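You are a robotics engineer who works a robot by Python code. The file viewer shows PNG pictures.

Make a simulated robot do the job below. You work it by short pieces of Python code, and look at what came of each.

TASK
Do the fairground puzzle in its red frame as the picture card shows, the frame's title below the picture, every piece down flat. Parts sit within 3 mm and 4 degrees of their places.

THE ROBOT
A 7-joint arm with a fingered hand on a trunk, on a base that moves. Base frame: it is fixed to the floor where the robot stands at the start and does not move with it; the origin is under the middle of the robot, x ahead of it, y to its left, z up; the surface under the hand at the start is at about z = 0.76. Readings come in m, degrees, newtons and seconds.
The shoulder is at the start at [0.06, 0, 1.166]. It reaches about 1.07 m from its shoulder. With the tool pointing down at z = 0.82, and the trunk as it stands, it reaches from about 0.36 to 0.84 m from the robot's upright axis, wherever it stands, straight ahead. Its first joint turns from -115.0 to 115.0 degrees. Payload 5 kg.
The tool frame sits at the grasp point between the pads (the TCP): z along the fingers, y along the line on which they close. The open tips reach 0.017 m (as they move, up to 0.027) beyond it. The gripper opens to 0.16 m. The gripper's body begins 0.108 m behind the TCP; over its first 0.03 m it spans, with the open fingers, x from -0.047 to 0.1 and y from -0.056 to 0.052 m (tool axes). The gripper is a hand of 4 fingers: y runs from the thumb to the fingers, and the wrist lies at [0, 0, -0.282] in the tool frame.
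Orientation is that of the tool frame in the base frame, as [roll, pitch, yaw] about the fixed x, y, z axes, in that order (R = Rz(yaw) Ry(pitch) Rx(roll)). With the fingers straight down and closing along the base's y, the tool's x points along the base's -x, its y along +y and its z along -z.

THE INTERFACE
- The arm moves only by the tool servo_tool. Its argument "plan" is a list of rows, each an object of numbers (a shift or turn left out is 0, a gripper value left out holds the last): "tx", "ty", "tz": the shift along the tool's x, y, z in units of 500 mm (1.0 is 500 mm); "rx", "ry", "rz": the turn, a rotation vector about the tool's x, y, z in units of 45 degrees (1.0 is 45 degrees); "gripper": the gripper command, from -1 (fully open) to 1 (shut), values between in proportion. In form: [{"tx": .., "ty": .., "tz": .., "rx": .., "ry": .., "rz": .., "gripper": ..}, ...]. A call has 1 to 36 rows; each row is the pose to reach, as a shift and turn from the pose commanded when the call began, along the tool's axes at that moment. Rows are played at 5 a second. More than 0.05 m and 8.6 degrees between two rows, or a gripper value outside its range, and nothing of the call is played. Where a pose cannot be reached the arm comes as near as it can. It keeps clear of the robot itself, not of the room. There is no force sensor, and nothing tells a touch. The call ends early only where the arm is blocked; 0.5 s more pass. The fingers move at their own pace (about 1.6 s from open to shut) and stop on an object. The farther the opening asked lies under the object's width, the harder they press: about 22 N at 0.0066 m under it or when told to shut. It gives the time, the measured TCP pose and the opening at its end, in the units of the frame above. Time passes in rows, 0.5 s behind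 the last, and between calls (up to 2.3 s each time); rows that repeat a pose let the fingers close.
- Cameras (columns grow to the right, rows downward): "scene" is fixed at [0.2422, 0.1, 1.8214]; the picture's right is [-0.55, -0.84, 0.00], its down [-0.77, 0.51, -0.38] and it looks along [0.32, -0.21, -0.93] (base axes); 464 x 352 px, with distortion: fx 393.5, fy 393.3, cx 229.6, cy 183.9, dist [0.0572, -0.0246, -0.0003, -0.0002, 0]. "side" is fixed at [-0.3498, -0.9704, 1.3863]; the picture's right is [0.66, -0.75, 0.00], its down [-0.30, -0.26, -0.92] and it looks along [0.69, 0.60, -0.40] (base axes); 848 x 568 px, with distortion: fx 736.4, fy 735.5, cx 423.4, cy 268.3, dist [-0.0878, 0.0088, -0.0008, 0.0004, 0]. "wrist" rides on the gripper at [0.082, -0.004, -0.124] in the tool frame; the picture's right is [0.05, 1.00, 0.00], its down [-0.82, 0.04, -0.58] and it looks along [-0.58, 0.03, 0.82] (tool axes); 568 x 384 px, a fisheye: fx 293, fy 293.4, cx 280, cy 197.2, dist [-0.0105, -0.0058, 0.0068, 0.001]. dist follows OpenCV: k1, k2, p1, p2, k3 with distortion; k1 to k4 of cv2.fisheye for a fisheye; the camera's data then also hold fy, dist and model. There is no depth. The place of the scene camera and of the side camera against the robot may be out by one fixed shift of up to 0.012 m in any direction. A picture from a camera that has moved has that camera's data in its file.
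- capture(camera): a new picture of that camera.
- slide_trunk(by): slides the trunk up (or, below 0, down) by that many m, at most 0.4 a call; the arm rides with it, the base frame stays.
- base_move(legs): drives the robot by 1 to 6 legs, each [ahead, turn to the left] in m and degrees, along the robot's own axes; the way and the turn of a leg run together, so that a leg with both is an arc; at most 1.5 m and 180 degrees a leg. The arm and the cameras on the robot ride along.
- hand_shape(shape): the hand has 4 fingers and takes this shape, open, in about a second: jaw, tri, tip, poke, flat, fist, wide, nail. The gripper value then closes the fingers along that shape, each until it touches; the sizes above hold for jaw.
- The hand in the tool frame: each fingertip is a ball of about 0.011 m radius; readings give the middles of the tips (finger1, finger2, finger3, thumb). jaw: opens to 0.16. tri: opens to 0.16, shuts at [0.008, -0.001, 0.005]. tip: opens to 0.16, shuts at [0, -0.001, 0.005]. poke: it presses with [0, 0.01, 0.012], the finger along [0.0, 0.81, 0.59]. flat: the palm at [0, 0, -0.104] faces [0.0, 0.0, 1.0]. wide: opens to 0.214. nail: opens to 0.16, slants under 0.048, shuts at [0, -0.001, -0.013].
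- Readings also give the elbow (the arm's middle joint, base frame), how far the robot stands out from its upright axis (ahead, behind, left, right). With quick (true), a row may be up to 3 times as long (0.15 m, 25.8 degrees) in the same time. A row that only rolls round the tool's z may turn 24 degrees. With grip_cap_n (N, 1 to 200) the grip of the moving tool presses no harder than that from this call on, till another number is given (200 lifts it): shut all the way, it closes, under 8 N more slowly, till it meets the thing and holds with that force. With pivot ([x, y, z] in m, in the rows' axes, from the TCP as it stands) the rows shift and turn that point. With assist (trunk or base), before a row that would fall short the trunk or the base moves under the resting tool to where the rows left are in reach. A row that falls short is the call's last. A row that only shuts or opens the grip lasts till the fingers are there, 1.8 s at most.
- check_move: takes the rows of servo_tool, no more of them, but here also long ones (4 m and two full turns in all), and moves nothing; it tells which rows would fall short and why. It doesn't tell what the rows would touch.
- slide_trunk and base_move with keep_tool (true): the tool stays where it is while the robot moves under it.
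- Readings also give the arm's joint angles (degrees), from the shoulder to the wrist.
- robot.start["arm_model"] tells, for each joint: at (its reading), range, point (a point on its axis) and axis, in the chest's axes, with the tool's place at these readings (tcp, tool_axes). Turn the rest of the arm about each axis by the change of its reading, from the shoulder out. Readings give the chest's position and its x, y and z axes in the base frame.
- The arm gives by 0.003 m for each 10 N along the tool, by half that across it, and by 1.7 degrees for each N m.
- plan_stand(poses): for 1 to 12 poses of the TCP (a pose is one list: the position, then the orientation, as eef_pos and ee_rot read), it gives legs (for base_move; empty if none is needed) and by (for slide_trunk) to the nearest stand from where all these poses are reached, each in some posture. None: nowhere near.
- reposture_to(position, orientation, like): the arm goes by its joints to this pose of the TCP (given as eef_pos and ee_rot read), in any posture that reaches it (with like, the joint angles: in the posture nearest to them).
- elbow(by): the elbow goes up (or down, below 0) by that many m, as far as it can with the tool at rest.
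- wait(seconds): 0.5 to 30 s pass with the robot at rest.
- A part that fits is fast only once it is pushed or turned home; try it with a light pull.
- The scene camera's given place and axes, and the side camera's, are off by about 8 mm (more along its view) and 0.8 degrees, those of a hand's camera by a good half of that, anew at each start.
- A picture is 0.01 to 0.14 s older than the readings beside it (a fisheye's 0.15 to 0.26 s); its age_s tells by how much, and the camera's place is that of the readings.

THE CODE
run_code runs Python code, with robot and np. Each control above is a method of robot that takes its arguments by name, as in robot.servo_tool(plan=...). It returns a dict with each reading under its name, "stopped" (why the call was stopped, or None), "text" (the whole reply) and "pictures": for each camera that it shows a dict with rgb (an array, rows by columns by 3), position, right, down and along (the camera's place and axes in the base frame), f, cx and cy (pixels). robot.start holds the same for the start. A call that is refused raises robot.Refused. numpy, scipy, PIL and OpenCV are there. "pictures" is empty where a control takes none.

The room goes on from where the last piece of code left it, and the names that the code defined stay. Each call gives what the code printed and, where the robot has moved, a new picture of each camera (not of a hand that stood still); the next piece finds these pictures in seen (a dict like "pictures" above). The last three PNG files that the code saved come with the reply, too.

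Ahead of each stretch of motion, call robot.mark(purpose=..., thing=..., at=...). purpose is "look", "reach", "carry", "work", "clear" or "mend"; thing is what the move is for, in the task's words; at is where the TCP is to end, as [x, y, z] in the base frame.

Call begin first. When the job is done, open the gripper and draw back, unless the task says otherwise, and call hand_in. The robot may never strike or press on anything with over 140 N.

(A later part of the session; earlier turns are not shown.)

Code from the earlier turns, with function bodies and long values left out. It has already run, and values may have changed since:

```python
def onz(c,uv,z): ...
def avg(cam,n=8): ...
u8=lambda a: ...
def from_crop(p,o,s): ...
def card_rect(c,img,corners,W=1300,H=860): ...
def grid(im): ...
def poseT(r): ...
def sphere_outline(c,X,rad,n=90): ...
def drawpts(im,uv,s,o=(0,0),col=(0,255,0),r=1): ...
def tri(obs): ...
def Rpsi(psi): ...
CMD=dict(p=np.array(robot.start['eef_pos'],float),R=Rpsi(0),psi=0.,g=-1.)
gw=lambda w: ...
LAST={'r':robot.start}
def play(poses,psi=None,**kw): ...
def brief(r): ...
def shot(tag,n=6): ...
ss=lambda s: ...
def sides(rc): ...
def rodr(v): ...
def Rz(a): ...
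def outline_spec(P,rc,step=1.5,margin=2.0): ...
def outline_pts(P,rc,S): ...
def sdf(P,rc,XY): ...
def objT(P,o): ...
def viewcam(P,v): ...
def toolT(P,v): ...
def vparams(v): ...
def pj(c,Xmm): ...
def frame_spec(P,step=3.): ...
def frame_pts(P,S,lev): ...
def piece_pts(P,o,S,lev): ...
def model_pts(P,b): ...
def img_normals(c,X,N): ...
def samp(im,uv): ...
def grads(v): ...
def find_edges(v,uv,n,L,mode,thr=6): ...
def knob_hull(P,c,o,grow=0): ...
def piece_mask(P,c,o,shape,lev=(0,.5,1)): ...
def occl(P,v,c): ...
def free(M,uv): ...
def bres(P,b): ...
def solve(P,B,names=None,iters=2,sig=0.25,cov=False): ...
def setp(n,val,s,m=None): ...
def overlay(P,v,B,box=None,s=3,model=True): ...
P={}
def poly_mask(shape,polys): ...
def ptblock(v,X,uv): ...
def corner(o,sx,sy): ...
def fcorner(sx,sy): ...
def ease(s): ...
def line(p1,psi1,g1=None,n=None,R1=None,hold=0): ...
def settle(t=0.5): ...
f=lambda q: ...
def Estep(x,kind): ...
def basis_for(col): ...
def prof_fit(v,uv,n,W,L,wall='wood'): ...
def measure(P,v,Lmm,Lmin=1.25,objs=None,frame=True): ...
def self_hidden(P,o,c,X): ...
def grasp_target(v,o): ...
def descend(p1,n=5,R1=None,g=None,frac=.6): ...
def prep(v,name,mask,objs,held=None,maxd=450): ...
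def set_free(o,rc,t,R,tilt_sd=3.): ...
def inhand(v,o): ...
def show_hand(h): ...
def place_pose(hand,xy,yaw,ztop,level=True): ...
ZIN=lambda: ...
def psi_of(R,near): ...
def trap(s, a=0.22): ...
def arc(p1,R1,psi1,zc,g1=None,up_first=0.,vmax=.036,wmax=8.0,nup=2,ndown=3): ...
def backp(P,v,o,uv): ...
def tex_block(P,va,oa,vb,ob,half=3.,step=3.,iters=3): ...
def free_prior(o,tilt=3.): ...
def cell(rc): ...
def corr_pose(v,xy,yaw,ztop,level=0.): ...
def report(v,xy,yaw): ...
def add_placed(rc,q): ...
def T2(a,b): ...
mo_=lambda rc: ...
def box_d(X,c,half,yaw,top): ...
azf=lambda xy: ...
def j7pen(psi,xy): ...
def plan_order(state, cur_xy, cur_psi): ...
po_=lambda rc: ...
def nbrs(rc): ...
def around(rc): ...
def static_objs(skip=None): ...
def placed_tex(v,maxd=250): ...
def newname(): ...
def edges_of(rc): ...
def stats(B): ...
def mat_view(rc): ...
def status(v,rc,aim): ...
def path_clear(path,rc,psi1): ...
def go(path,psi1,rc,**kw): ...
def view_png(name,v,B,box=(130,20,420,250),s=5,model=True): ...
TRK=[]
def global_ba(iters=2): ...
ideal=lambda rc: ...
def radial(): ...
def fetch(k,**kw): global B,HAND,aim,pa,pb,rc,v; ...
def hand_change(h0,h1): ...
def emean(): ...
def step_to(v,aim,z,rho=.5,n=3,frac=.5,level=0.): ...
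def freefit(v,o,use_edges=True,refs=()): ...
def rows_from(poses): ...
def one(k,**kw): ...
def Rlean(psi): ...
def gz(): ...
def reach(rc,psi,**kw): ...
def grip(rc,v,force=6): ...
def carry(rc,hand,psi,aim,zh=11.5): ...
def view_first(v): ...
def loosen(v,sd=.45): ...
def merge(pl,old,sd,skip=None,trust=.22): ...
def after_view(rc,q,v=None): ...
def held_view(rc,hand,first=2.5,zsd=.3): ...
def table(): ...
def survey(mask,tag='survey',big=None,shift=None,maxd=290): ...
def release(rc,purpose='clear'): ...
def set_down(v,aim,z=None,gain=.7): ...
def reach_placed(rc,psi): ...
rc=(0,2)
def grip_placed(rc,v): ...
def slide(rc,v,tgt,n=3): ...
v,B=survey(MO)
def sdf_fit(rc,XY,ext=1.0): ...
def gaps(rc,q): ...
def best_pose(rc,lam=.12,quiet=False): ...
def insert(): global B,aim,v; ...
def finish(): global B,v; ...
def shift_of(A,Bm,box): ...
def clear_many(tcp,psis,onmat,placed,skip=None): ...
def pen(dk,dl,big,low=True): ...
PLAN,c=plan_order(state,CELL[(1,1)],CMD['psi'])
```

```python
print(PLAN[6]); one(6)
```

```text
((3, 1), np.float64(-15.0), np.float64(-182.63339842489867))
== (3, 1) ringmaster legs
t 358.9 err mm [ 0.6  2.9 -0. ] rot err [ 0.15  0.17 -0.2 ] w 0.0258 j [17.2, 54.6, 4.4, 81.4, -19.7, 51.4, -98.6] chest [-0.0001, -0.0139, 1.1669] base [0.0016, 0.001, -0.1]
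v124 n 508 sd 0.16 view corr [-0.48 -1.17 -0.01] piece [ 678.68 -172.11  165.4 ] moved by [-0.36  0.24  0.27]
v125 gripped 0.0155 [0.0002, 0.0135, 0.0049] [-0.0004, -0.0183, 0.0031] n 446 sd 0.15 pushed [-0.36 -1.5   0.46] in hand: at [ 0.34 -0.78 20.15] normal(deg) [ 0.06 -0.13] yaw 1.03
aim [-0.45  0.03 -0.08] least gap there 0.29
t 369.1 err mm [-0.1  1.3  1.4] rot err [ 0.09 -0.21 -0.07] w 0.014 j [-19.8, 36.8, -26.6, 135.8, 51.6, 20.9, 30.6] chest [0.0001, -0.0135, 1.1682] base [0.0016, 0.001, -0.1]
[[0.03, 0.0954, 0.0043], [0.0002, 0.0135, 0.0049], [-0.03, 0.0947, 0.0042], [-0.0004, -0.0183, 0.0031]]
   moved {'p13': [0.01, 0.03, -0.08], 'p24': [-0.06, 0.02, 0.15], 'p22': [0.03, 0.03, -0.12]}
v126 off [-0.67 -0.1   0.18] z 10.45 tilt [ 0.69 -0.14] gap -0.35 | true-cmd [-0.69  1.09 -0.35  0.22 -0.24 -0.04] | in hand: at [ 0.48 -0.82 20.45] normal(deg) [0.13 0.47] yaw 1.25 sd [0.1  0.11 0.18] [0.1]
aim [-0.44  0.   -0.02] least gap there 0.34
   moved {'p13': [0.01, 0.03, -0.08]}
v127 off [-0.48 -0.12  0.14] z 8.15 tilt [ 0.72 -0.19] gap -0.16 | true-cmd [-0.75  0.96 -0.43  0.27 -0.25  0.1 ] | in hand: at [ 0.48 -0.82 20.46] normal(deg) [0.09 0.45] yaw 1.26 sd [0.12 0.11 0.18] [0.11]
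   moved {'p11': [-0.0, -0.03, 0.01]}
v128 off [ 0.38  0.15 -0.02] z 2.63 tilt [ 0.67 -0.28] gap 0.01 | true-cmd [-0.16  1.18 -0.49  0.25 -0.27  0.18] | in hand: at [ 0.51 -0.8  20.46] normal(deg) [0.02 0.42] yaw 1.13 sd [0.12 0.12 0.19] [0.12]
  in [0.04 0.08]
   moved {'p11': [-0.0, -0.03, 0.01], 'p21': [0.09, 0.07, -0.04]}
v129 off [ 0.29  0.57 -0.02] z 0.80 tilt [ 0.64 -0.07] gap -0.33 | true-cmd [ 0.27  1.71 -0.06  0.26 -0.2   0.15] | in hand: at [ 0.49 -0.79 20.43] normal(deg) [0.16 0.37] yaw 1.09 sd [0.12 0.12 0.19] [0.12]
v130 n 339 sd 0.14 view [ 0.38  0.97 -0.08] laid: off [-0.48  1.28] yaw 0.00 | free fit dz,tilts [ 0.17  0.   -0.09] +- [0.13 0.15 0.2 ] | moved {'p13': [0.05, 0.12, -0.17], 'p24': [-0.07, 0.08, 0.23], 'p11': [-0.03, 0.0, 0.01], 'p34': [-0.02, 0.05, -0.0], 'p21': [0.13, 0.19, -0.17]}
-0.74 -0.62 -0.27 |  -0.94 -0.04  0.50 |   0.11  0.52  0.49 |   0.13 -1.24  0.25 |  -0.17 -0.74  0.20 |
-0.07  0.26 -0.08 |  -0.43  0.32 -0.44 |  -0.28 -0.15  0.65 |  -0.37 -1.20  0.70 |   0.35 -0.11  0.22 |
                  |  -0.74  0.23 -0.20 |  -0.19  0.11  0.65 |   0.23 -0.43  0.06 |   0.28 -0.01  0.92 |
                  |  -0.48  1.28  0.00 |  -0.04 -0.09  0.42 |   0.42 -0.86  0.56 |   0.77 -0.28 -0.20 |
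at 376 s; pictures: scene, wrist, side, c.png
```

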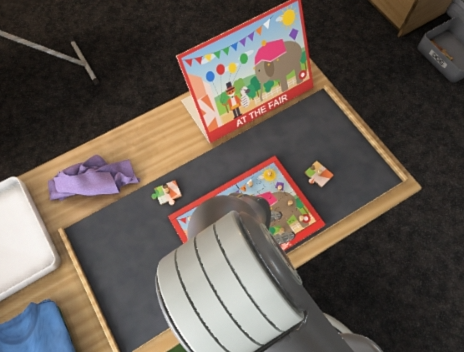

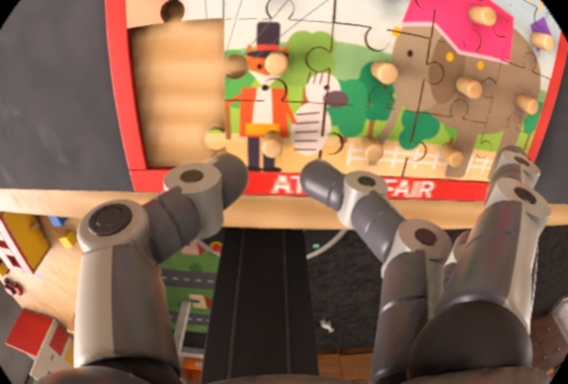

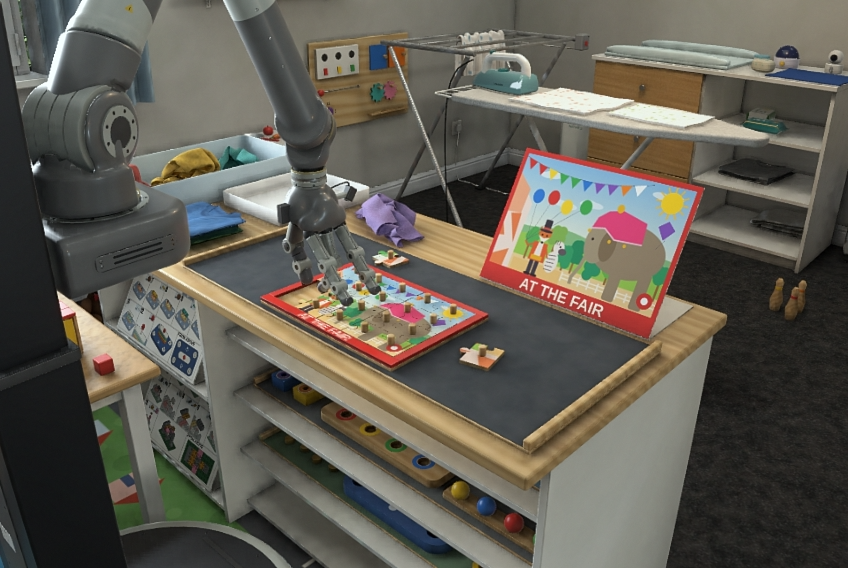

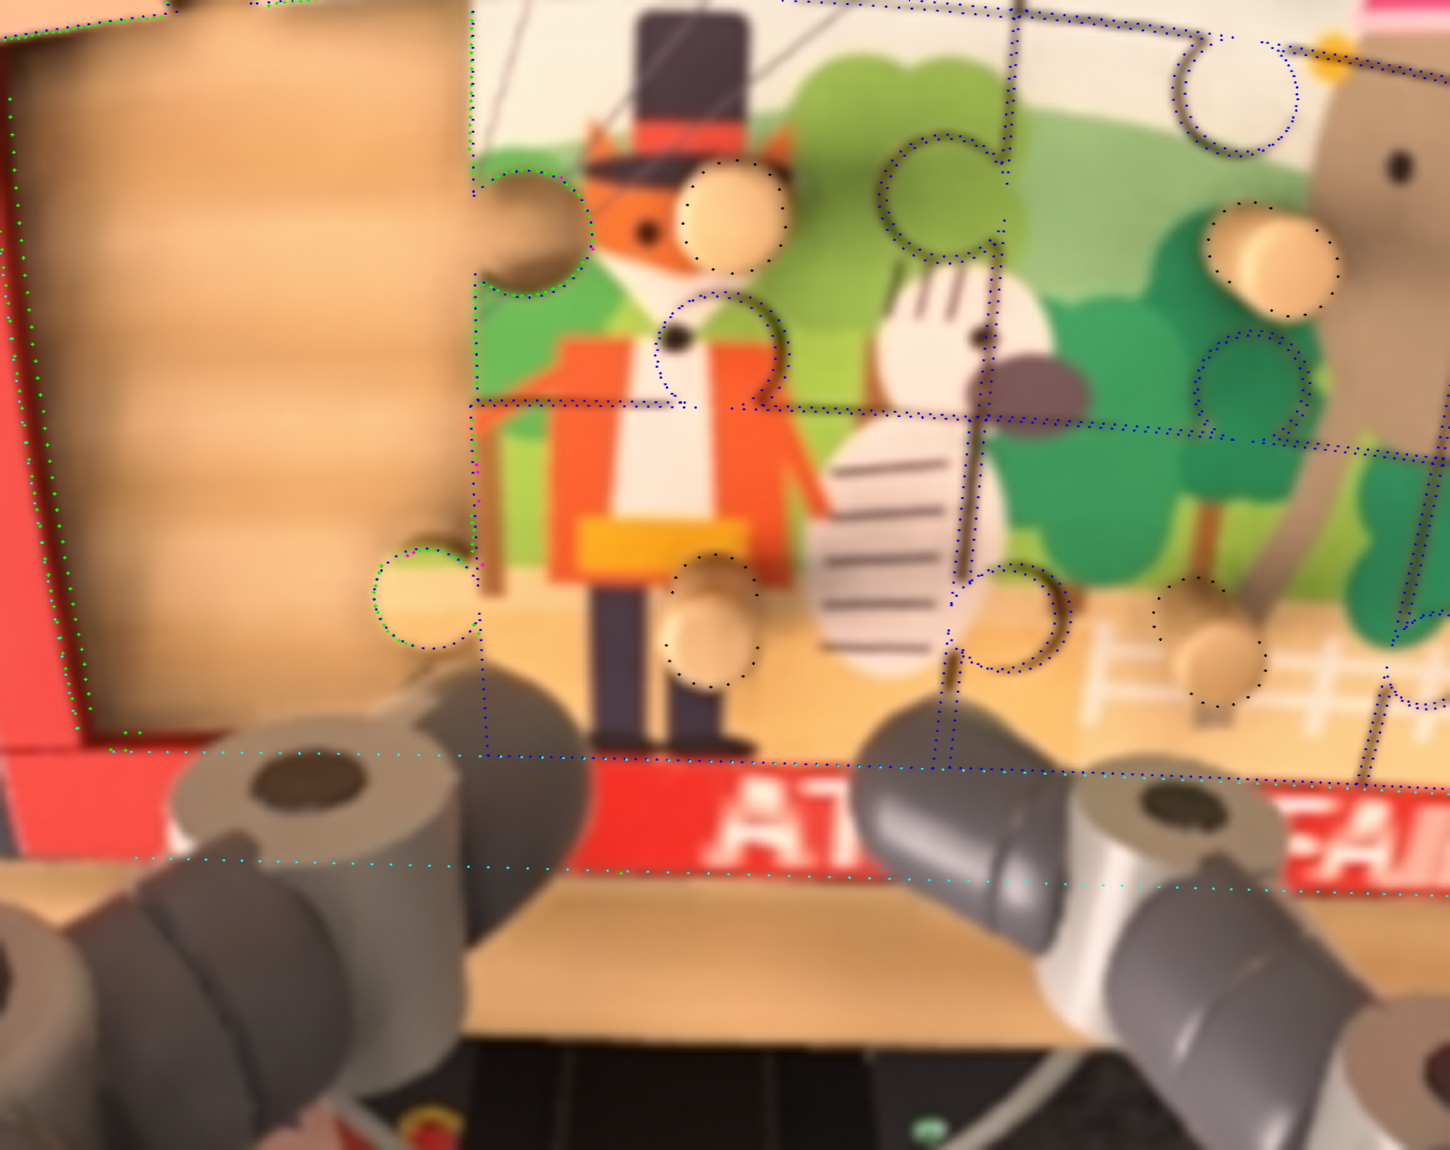

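```python
import inspect
for rc_ in [(2,0),(3,0)]:
    print(rc_); best_pose(rc_)
```

```text
(2, 0)
aim [-0.47  0.09 -0.06] least gap there 0.59
(3, 0)
aim [-0.18  0.56 -0.04] least gap there 0.17
at 376 s; pictures: none, as the robot has not moved
```

```python
print(PLAN[8]); one(8)
```

```text
((3, 0), np.float64(-81.0), np.float64(-184.41795772056616))
== (3, 0) tent corner
t 380.2 err mm [ 1.2  2.4 -0.5] rot err [ 0.16 -0.38  0.2 ] w 0.0273 j [32.6, 46.2, -8.6, 100.0, 0.5, 39.5, -66.7] chest [0.0001, -0.0137, 1.1682] base [0.0016, 0.001, -0.1]
v131 n 198 sd 0.12 view corr [-1.19 -0.33  0.44] piece [ 493.11 -365.98  101.09] moved by [0.02 0.03 0.08]
v132 gripped 0.0137 [-0.0002, 0.0138, 0.0045] [0.0002, -0.0199, 0.0029] n 206 sd 0.11 pushed [-0.78 -0.22  1.09] in hand: at [ 0.37 -1.21 20.74] normal(deg) [0.03 0.4 ] yaw 2.96
aim [-0.18  0.56 -0.04] least gap there 0.17
t 388.9 err mm [-1.   0.1 -0.7] rot err [ 0.08 -0.21  0.51] w 0.0136 j [-29.8, 36.9, -26.4, 135.5, 50.5, 20.9, 43.4] chest [0.0001, -0.0134, 1.1681] base [0.0016, 0.001, -0.1]
[[0.0299, 0.0945, 0.0048], [-0.0001, 0.0139, 0.0056], [-0.03, 0.0982, 0.0044], [0.0002, -0.0199, 0.0029]]
   moved {'p11': [-0.02, -0.02, 0.0], 'p21': [0.09, 0.04, -0.02], 'p32': [0.02, 0.06, 0.0]}
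v133 off [-0.52 -0.14  0.71] z 10.48 tilt [ 0.59 -0.19] gap -0.27 | true-cmd [-0.67  1.03 -0.64  0.14 -0.28  0.45] | in hand: at [ 0.62 -1.31 20.74] normal(deg) [0.12 0.45] yaw 3.21 sd [0.13 0.19 0.33] [0.1]
aim [-0.17  0.55 -0.04] least gap there 0.18
v134 off [-0.19  0.28 -0.2 ] z 8.87 tilt [ 0.29 -0.02] gap -0.10 | true-cmd [-0.45  1.47  0.12 -0.11 -0.07  0.01] | in hand: at [ 0.62 -1.31 20.72] normal(deg) [0.09 0.4 ] yaw 3.21 sd [0.13 0.19 0.33] [0.1]
v135 off [-0.32  0.42  0.56] z 3.85 tilt [ 5.59 -0.44] gap -0.35 | true-cmd [-0.68  1.83  1.78  0.44 -0.12 -0.11] | in hand: at [ 0.64 -1.07 21.38] normal(deg) [0.19 5.14] yaw 3.91 sd [0.17 0.3  0.49] [0.1]
  NOT IN [0.7  4.75]
at 391 s; pictures: scene, wrist, side, a.png
```

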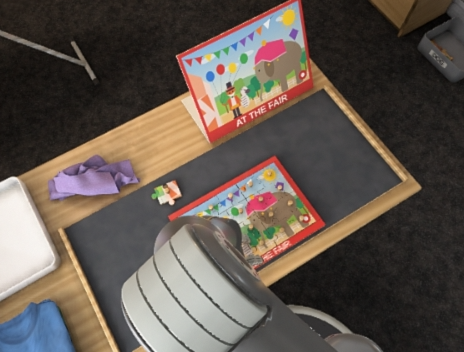

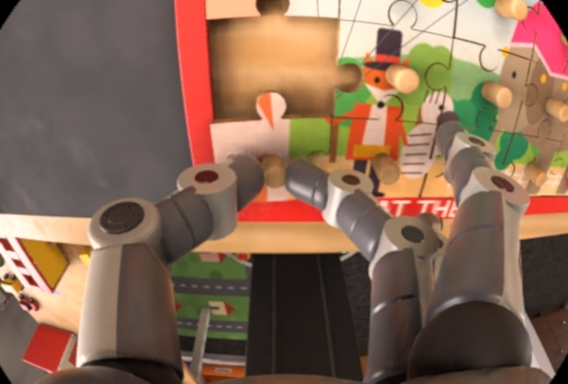

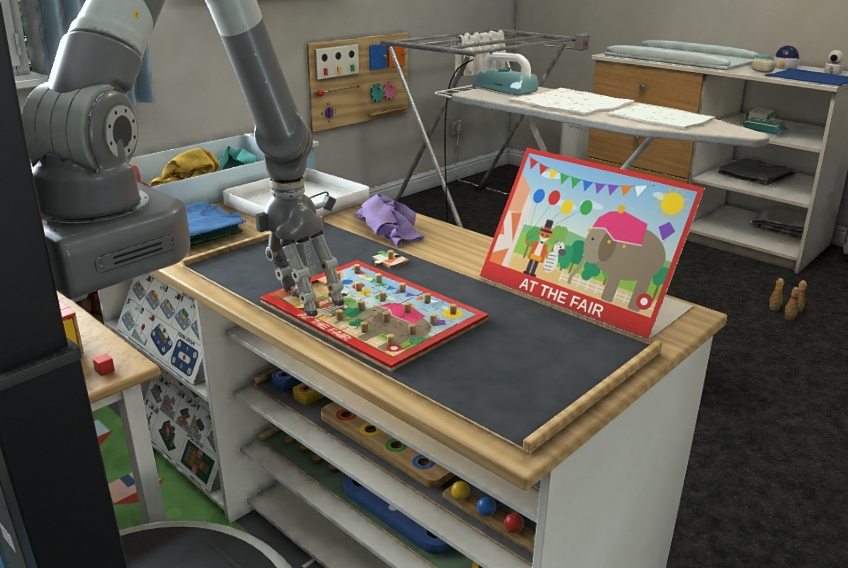

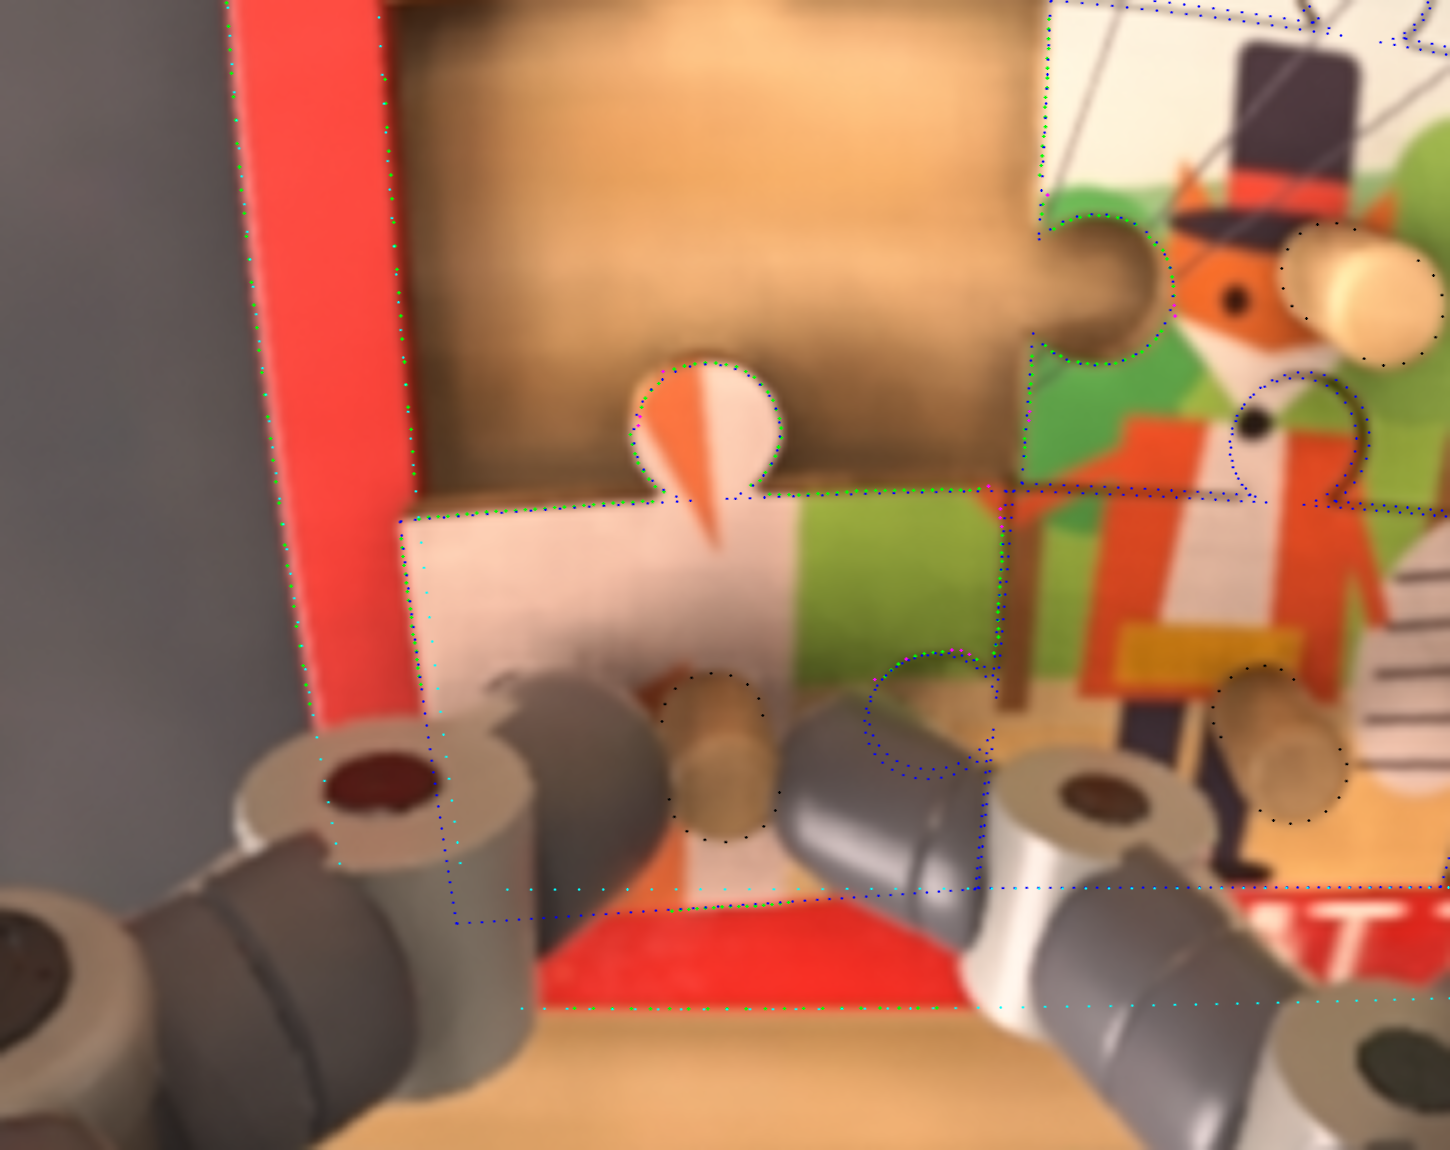

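```python
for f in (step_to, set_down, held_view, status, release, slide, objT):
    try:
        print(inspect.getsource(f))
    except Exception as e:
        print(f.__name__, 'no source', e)
q=P[v['held']].copy();print('q',q,'ideal',ideal(rc),'ZIN',ZIN())
t,R=objT(P,v['held'])
S=outline_spec(P,rc,1.,.05);X,_=outline_pts(P,rc,S)
for nm,dz in (('top',0),('bottom',-6.7)):
    W=(X+[0,0,dz])@R.T+t
    Y=(W-[*P['fr'][:2],0])@Rz(P['fr'][2])
    print(nm,'left clearance %.2f'%(P['fd'][0]/2-Y[:,1].max()),'bottom clearance %.2f'%(P['fd'][1]/2+Y[:,0].min()),'z range',(W[:,2]-ZIN()).min().round(2),(W[:,2]-ZIN()).max().round(2))
print(P['fr'],P['fd'])
```

```text
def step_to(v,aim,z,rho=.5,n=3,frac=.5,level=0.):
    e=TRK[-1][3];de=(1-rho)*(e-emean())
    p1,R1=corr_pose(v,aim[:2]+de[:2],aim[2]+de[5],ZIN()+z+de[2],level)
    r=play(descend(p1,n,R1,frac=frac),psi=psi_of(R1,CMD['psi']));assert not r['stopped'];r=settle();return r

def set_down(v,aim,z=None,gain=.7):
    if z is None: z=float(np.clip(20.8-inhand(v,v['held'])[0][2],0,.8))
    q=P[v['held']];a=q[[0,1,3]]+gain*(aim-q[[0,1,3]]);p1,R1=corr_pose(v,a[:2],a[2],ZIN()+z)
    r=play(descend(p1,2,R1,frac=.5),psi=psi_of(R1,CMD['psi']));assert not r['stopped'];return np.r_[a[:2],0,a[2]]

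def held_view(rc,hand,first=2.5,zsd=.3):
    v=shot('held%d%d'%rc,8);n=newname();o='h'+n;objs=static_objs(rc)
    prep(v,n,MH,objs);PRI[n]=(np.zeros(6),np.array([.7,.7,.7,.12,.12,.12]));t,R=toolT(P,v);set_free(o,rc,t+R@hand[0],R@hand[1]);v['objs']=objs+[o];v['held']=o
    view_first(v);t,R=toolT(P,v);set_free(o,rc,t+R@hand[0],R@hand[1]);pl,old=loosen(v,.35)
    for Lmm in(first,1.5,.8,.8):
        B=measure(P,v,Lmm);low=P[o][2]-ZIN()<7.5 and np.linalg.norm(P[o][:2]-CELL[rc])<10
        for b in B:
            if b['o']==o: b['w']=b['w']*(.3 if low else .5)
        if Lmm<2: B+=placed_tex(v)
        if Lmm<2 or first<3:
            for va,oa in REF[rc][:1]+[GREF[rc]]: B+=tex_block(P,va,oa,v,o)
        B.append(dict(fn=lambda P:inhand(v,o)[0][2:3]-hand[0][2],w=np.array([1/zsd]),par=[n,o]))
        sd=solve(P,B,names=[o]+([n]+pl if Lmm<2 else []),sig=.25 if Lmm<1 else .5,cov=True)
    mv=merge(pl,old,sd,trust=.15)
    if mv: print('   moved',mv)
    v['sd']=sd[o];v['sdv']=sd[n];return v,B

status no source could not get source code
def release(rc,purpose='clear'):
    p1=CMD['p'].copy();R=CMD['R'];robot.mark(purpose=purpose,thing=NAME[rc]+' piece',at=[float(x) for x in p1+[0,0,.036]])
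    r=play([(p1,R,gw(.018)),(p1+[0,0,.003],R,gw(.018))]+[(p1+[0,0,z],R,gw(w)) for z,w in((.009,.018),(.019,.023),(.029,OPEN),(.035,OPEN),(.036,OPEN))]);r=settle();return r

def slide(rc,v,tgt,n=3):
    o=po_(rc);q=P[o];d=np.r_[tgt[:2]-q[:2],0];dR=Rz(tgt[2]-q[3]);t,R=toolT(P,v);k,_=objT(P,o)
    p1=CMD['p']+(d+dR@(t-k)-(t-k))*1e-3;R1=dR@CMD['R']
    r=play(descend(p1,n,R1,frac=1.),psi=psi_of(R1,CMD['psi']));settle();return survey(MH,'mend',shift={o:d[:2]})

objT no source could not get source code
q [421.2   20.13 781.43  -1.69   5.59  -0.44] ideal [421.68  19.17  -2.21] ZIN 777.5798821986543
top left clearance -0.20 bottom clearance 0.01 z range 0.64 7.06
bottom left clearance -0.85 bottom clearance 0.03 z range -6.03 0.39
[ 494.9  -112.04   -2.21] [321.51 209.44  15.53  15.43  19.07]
at 391 s; pictures: none, as the robot has not moved
```

```python
h0=inhand(v,v['held'])
aim2=ideal(rc)+[-0.1,-0.35,0.0]
p1,R1=corr_pose(v,aim2[:2],aim2[2],ZIN()+3.5,0.)
robot.mark(purpose='mend',thing='tent corner piece, caught on the rim',at=[float(x) for x in p1])
p0=CMD['p'].copy();print((p1-p0)*1e3)
rows=descend(p1,3,R1,frac=.66)
rows=[(r_[0]+np.array([0,0,dz]),)+tuple(r_[1:]) for r_,dz in zip(rows,(.001,.0012,0))]
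for r_ in rows: print((r_[0]-p0)*1e3)
r=play(rows,psi=psi_of(R1,CMD['psi']));assert not r['stopped'];settle()
v,B=held_view(rc,h0,first=2,zsd=.6);status(v,rc,ideal(rc));view_png('a.png',v,B)
```

```text
[ 0.37 -1.31 -0.35]
[ 0.19 -0.66  0.86]
[ 0.37 -1.31  0.92]
[ 0.37 -1.31 -0.35]
   moved {'p31': [0.1, 0.02, -0.1]}
v136 off [-0.25  0.73  1.14] z 2.99 tilt [ 6.98 -0.37] gap -0.40 | true-cmd [-0.72  2.51  1.72  0.43 -0.16  0.42] | in hand: at [ 0.5  -1.45 21.83] normal(deg) [0.42 6.53] yaw 4.53 sd [0.17 0.3  0.48] [0.1]
at 393 s; pictures: scene, wrist, side, a.png
```

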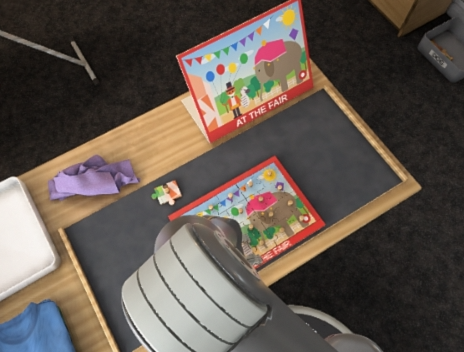

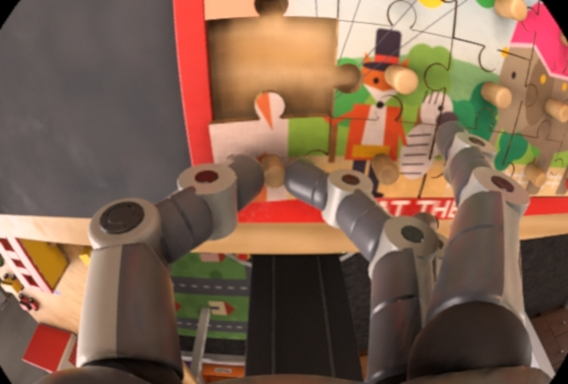

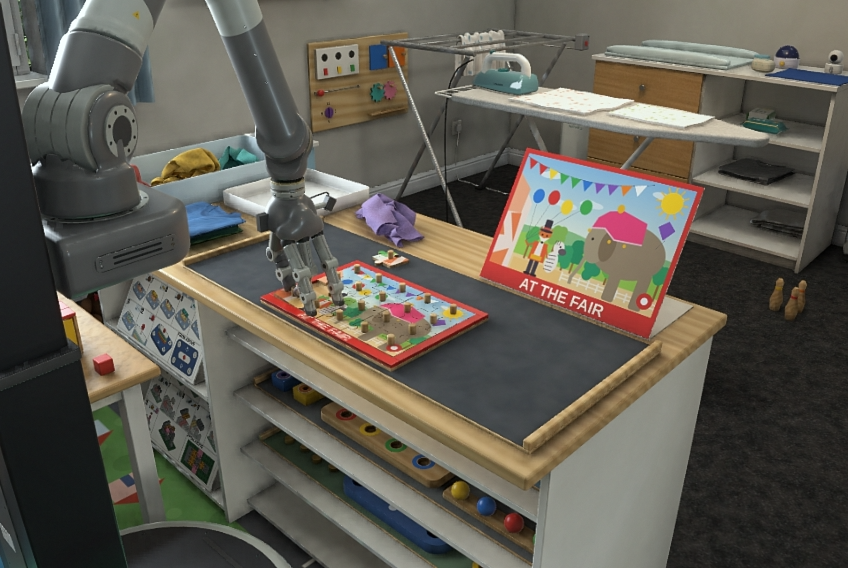

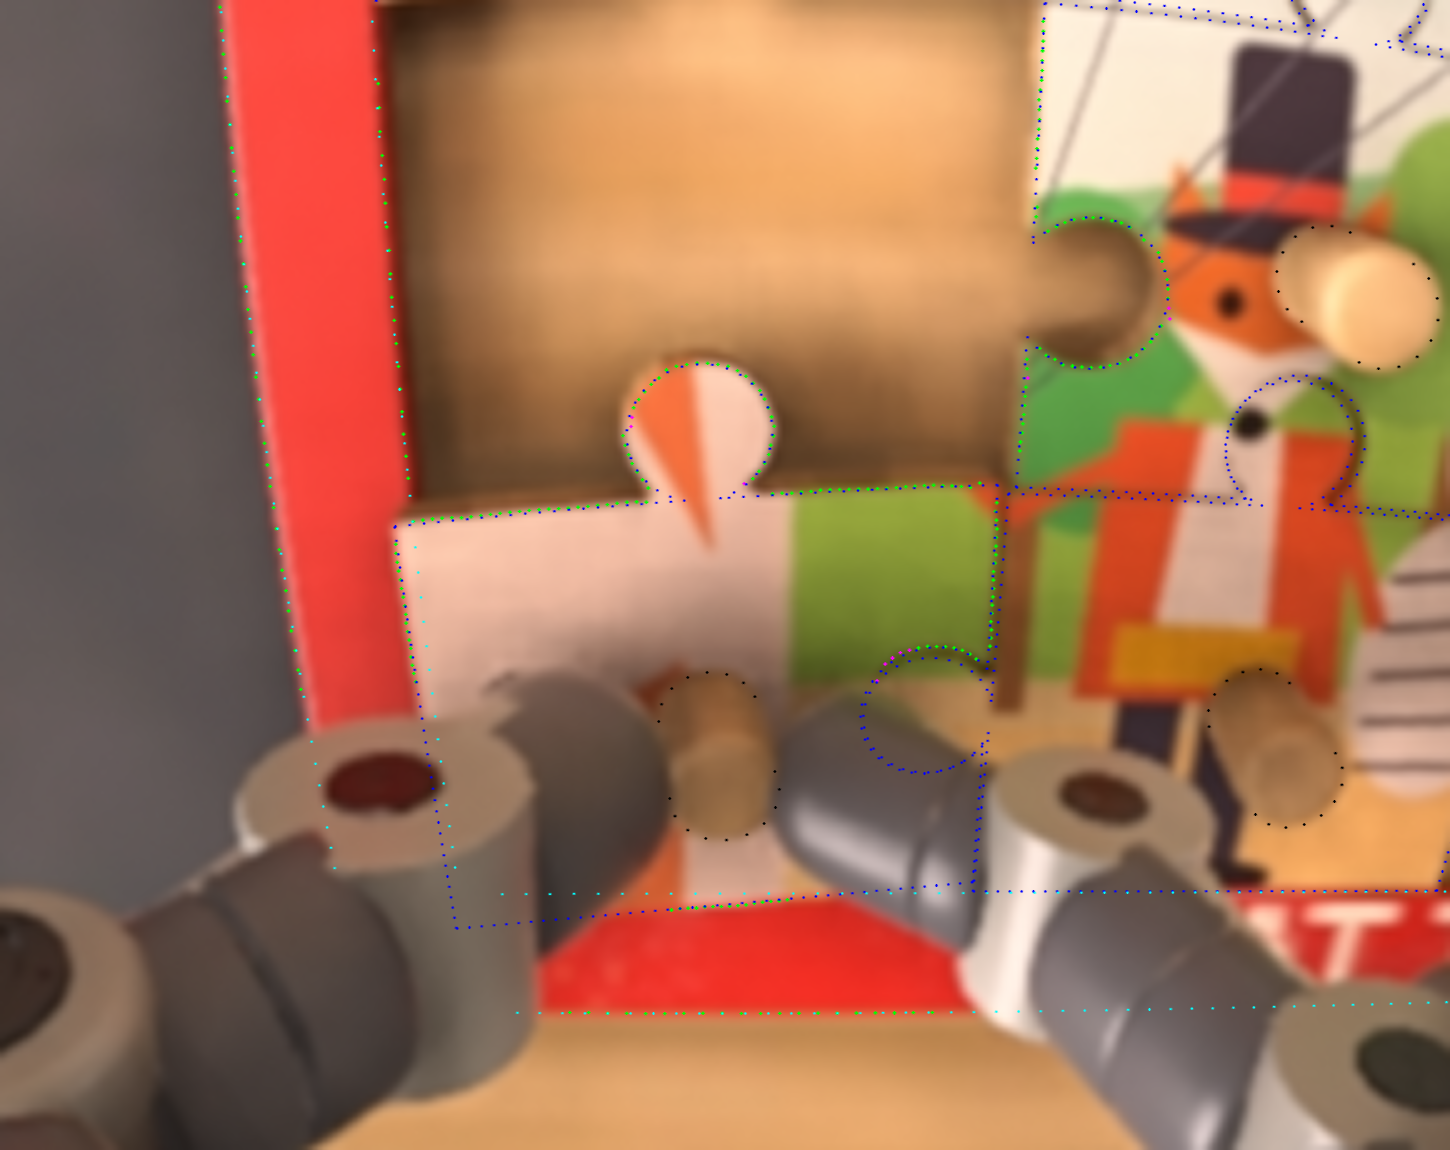

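```python
print(LAST['r']['fingertips'], emean())
h0=inhand(v,v['held'])
p0=CMD['p'].copy();R1=Rz(-0.7)@CMD['R'];p1=p0+np.array([0.0001,-0.0003,0.0034])
robot.mark(purpose='mend',thing='tent corner piece, caught on the rim',at=[float(x) for x in p1])
r=play([(p0+[0,0,.0022],CMD['R'].copy(),None),(p1,R1,None)],psi=psi_of(R1,CMD['psi']));assert not r['stopped'];settle()
v,B=held_view(rc,h0,first=2,zsd=.6);status(v,rc,ideal(rc));view_png('a.png',v,B)
print(LAST['r']['fingertips'])
def rimclear(v):
    t,R=objT(P,v['held'])
    S=outline_spec(P,rc,1.,.05);X,_=outline_pts(P,rc,S)
    for nm,dz in (('top',0),('bottom',-6.7)):
        W=(X+[0,0,dz])@R.T+t
        Y=(W-[*P['fr'][:2],0])@Rz(P['fr'][2])
        print(nm,'left clearance %.2f'%(P['fd'][0]/2-Y[:,1].max()),'bottom clearance %.2f'%(P['fd'][1]/2+Y[:,0].min()),'z range',(W[:,2]-ZIN()).min().round(2),(W[:,2]-ZIN()).max().round(2))
rimclear(v)
```

```text
[[0.0299, 0.0945, 0.0048], [-0.0002, 0.0155, 0.0058], [-0.0297, 0.0953, 0.0046], [-0.0001, -0.017, 0.0025]] [-0.22  1.4   0.35  0.16 -0.08  0.08]
   moved {'p31': [0.44, -0.83, 0.08]}
v137 off [-0.   -0.35  1.  ] z 4.34 tilt [ 2.27 -0.12] gap -0.30 | true-cmd [-0.74  1.97 -0.38 -0.22 -0.14  0.28] | in hand: at [ 0.64 -1.48 21.77] normal(deg) [0.3  2.47] yaw 5.23 sd [0.16 0.28 0.45] [0.1]
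[[0.0299, 0.0945, 0.0048], [-0.0004, 0.0138, 0.0052], [-0.0297, 0.0953, 0.0046], [0.0008, -0.0177, 0.0029]]
top left clearance 0.76 bottom clearance 0.28 z range 3.05 5.62
bottom left clearance 0.49 bottom clearance 0.29 z range -3.64 -1.07
at 394 s; pictures: scene, wrist, side, a.png
```

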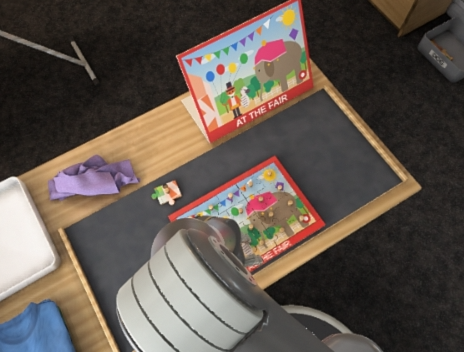

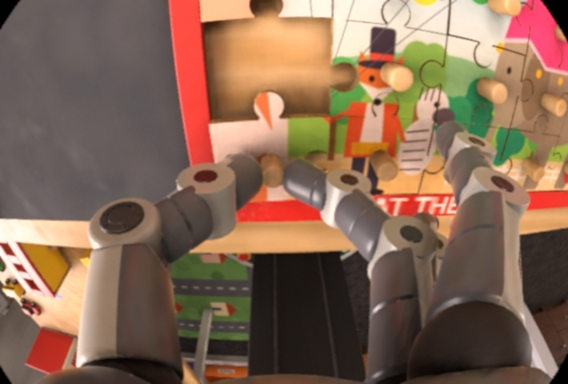

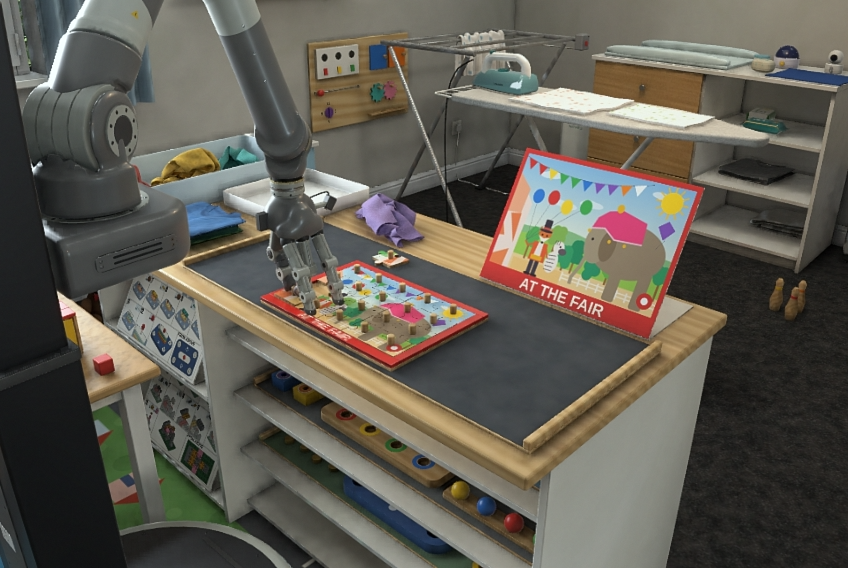

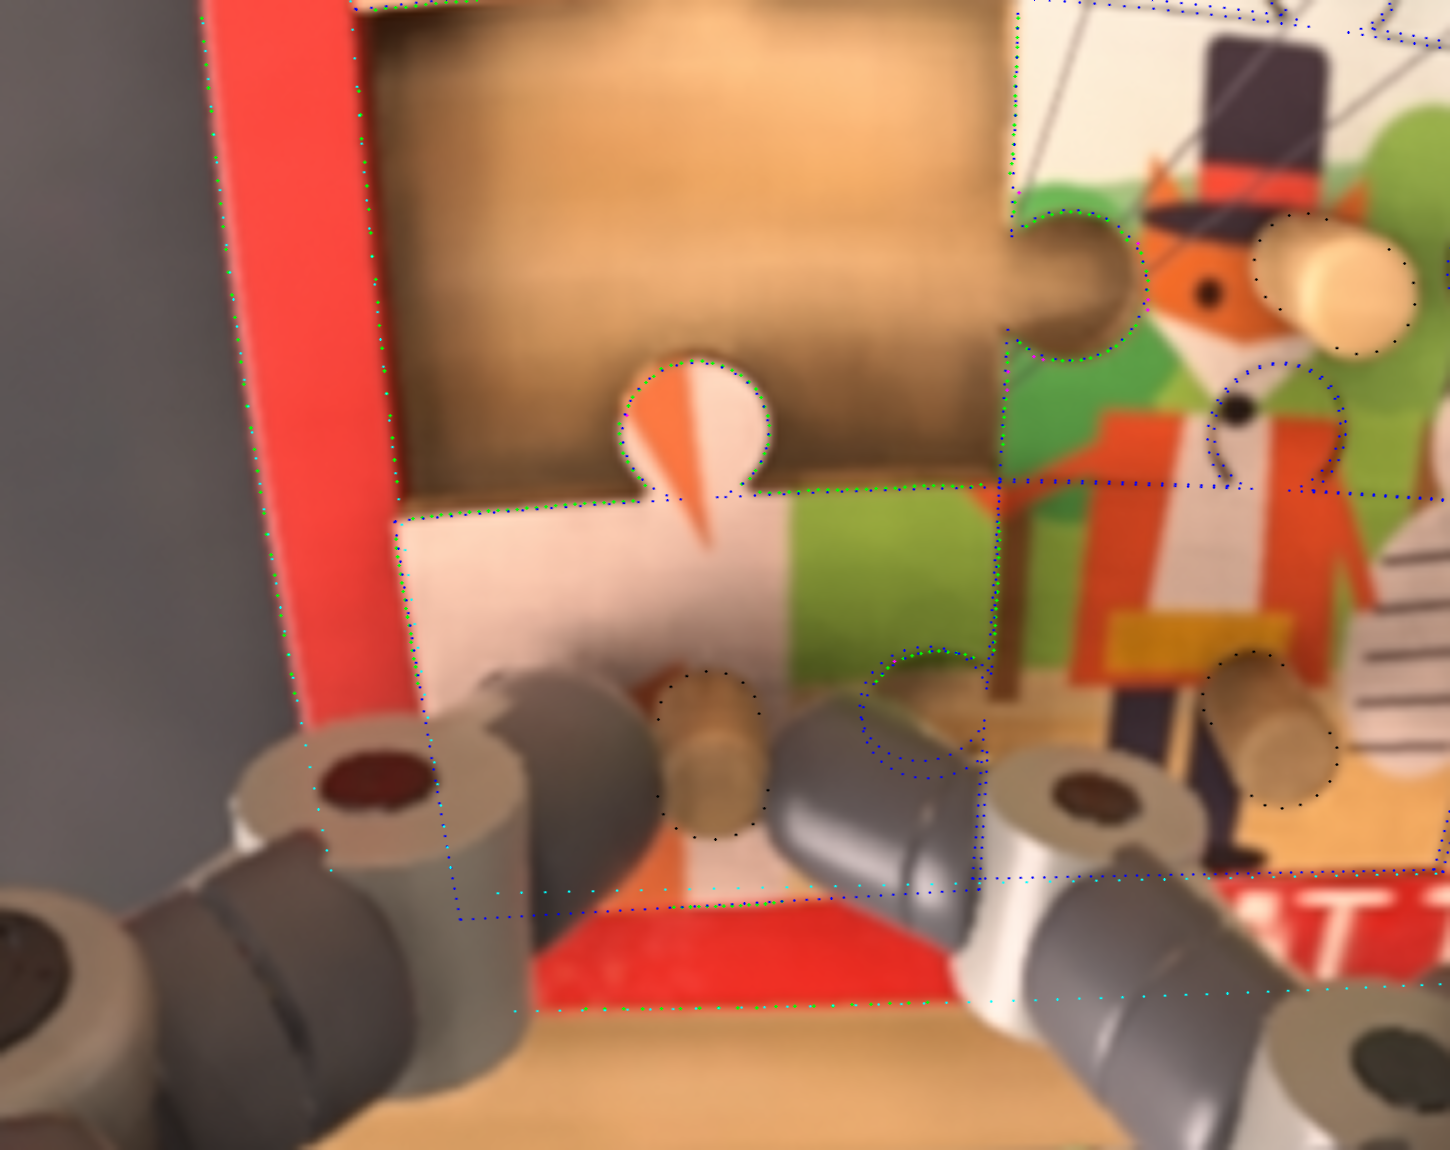

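```python
h0=inhand(v,v['held'])
de=.3*(TRK[-1][3]-emean());tgt=ideal(rc)+[0,-.1,.2]+de[[0,1,5]]
p1,R1=corr_pose(v,tgt[:2],tgt[2],ZIN()+0.1,.6)
robot.mark(purpose='carry',thing='tent corner piece',at=[float(x) for x in p1])
r=play(descend(p1,3,R1,frac=1.),psi=psi_of(R1,CMD['psi']));assert not r['stopped'];settle()
v,B=held_view(rc,h0,first=2,zsd=.6);status(v,rc,ideal(rc));rimclear(v);q=P[v['held']].copy()
if q[2]-ZIN()<1.3 and np.hypot(q[4],q[5])<2.2:
    release(rc);v,B=after_view(rc,q);view_png('c.png',v,B);table()
else:
    view_png('a.png',v,B)
```

```text
v138 off [-0.22  0.07  0.6 ] z -0.24 tilt [ 0.33 -0.07] gap 0.26 | true-cmd [-0.8   1.85 -0.54  0.12 -0.15  0.22] | in hand: at [ 0.61 -1.49 21.95] normal(deg) [0.2  1.56] yaw 5.64 sd [0.18 0.32 0.54] [0.1]
top left clearance 0.50 bottom clearance 0.26 z range -0.44 -0.03
bottom left clearance 0.46 bottom clearance 0.27 z range -7.14 -6.73
v139 n 286 sd 0.18 view [ 0.06  0.14 -0.52] laid: off [ 0.52 -0.36] yaw 0.54 | free fit dz,tilts [ 0.7   0.15 -1.04] +- [0.45 0.33 0.46] | moved {'p33': [0.02, -0.03, 0.14], 'p32': [0.06, -0.02, -0.08], 'p31': [0.1, -0.03, 0.0]}
-0.74 -0.62 -0.27 |  -0.94 -0.04  0.50 |   0.11  0.52  0.49 |   0.13 -1.24  0.25 |  -0.17 -0.74  0.20 |
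-0.05  0.26 -0.09 |  -0.52  0.22 -0.42 |  -0.19 -0.25  0.60 |  -0.37 -1.20  0.70 |   0.35 -0.11  0.22 |
                  |  -0.45  0.34 -0.27 |  -0.12  0.03  0.60 |   0.27 -0.50 -0.11 |   0.28 -0.01  0.92 |
 0.52 -0.36  0.54 |   0.22  0.38  0.01 |  -0.02  0.04  0.38 |   0.44 -0.89  0.69 |   0.77 -0.28 -0.20 |
at 398 s; pictures: scene, wrist, side, c.png
```

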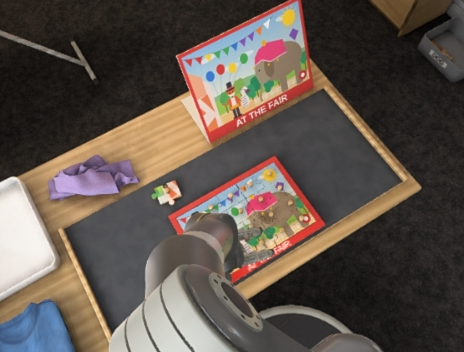

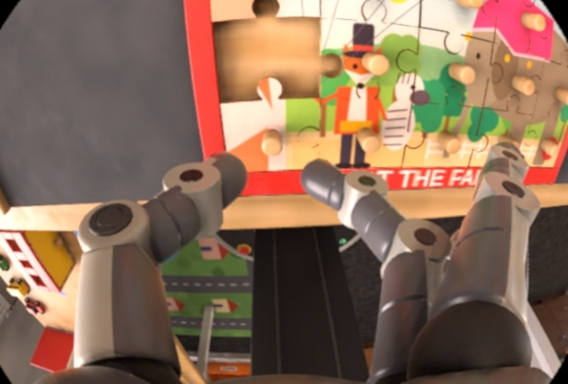

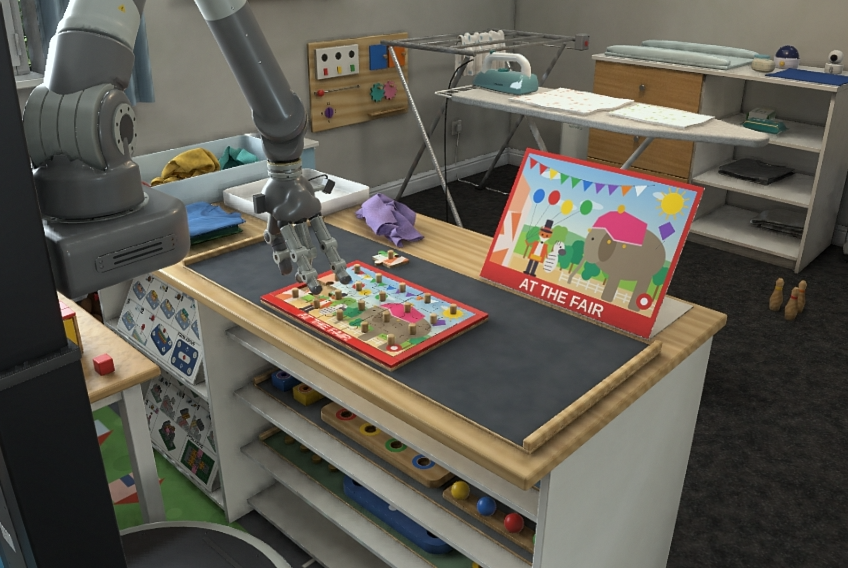

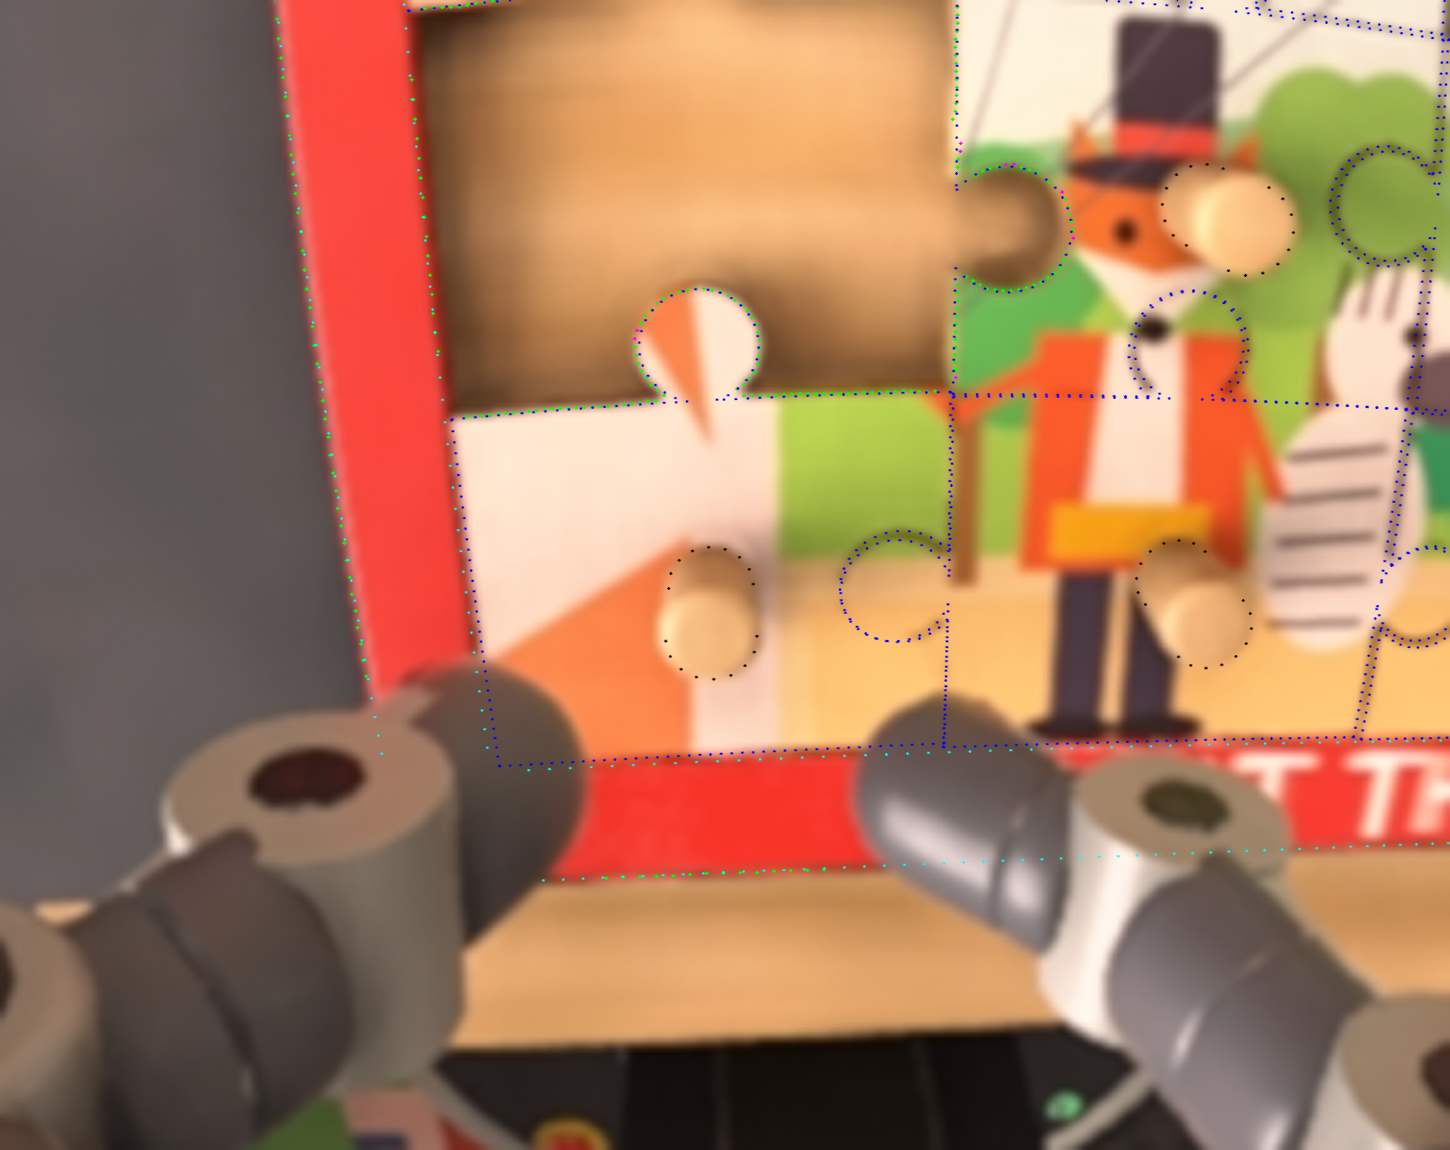

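```python
print(PLAN[7]);best_pose((2,0));fetch(7);rimclear(v)
```

```text
((2, 0), np.float64(-186.0), np.float64(1.9402396577465026))
aim [ 0.24  0.15 -0.07] least gap there 0.29
== (2, 0) middle tent
t 401.3 err mm [0.1 2.8 1.8] rot err [ 0.12  0.19 -0.  ] w 0.026 j [-27.3, 59.8, -36.7, 84.7, 26.2, 58.1, 57.2] chest [0.0002, -0.0144, 1.1678] base [0.0016, 0.001, -0.1]
v140 n 424 sd 0.16 view corr [-1.2  -1.1  -0.53] piece [685.79  23.85 170.22] moved by [-0.23  0.35  0.31]
v141 gripped 0.0129 [-0.0003, 0.0136, 0.0056] [-0.0003, -0.018, 0.0041] n 438 sd 0.17 pushed [ 0.54  1.2  -0.11] in hand: at [ 0.69 -1.19 20.81] normal(deg) [ 0.03 -0.15] yaw 176.03
aim [ 0.24  0.15 -0.06] least gap there 0.29
t 412.5 err mm [1.5 0.8 0.5] rot err [ 0.3  -0.09 -0.09] w 0.0124 j [2.4, 36.7, 7.0, 126.3, -20.4, 20.5, -79.0] chest [0.0002, -0.0145, 1.1682] base [0.0016, 0.001, -0.1]
[[0.0299, 0.0948, 0.0047], [-0.0001, 0.014, 0.005], [-0.0302, 0.0943, 0.0039], [-0.0003, -0.018, 0.0041]]
   moved {'p12': [0.07, 0.03, -0.01], 'p01': [0.02, 0.06, 0.02], 'p32': [0.06, -0.01, 0.05]}
v142 off [ 0.63 -0.65 -0.94] z 10.64 tilt [-0.44  0.12] gap -0.75 | true-cmd [0.89 0.29 0.12 0.27 0.04 0.09] | in hand: at [ 0.73 -0.93 21.39] normal(deg) [-0.11  0.71] yaw 175.01 sd [0.12 0.13 0.27] [0.12]
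top left clearance 0.84 bottom clearance 53.32 z range 10.35 11.0
bottom left clearance 0.89 bottom clearance 53.31 z range 3.65 4.3
at 413 s; pictures: scene, wrist, side, b.png, a.png
```

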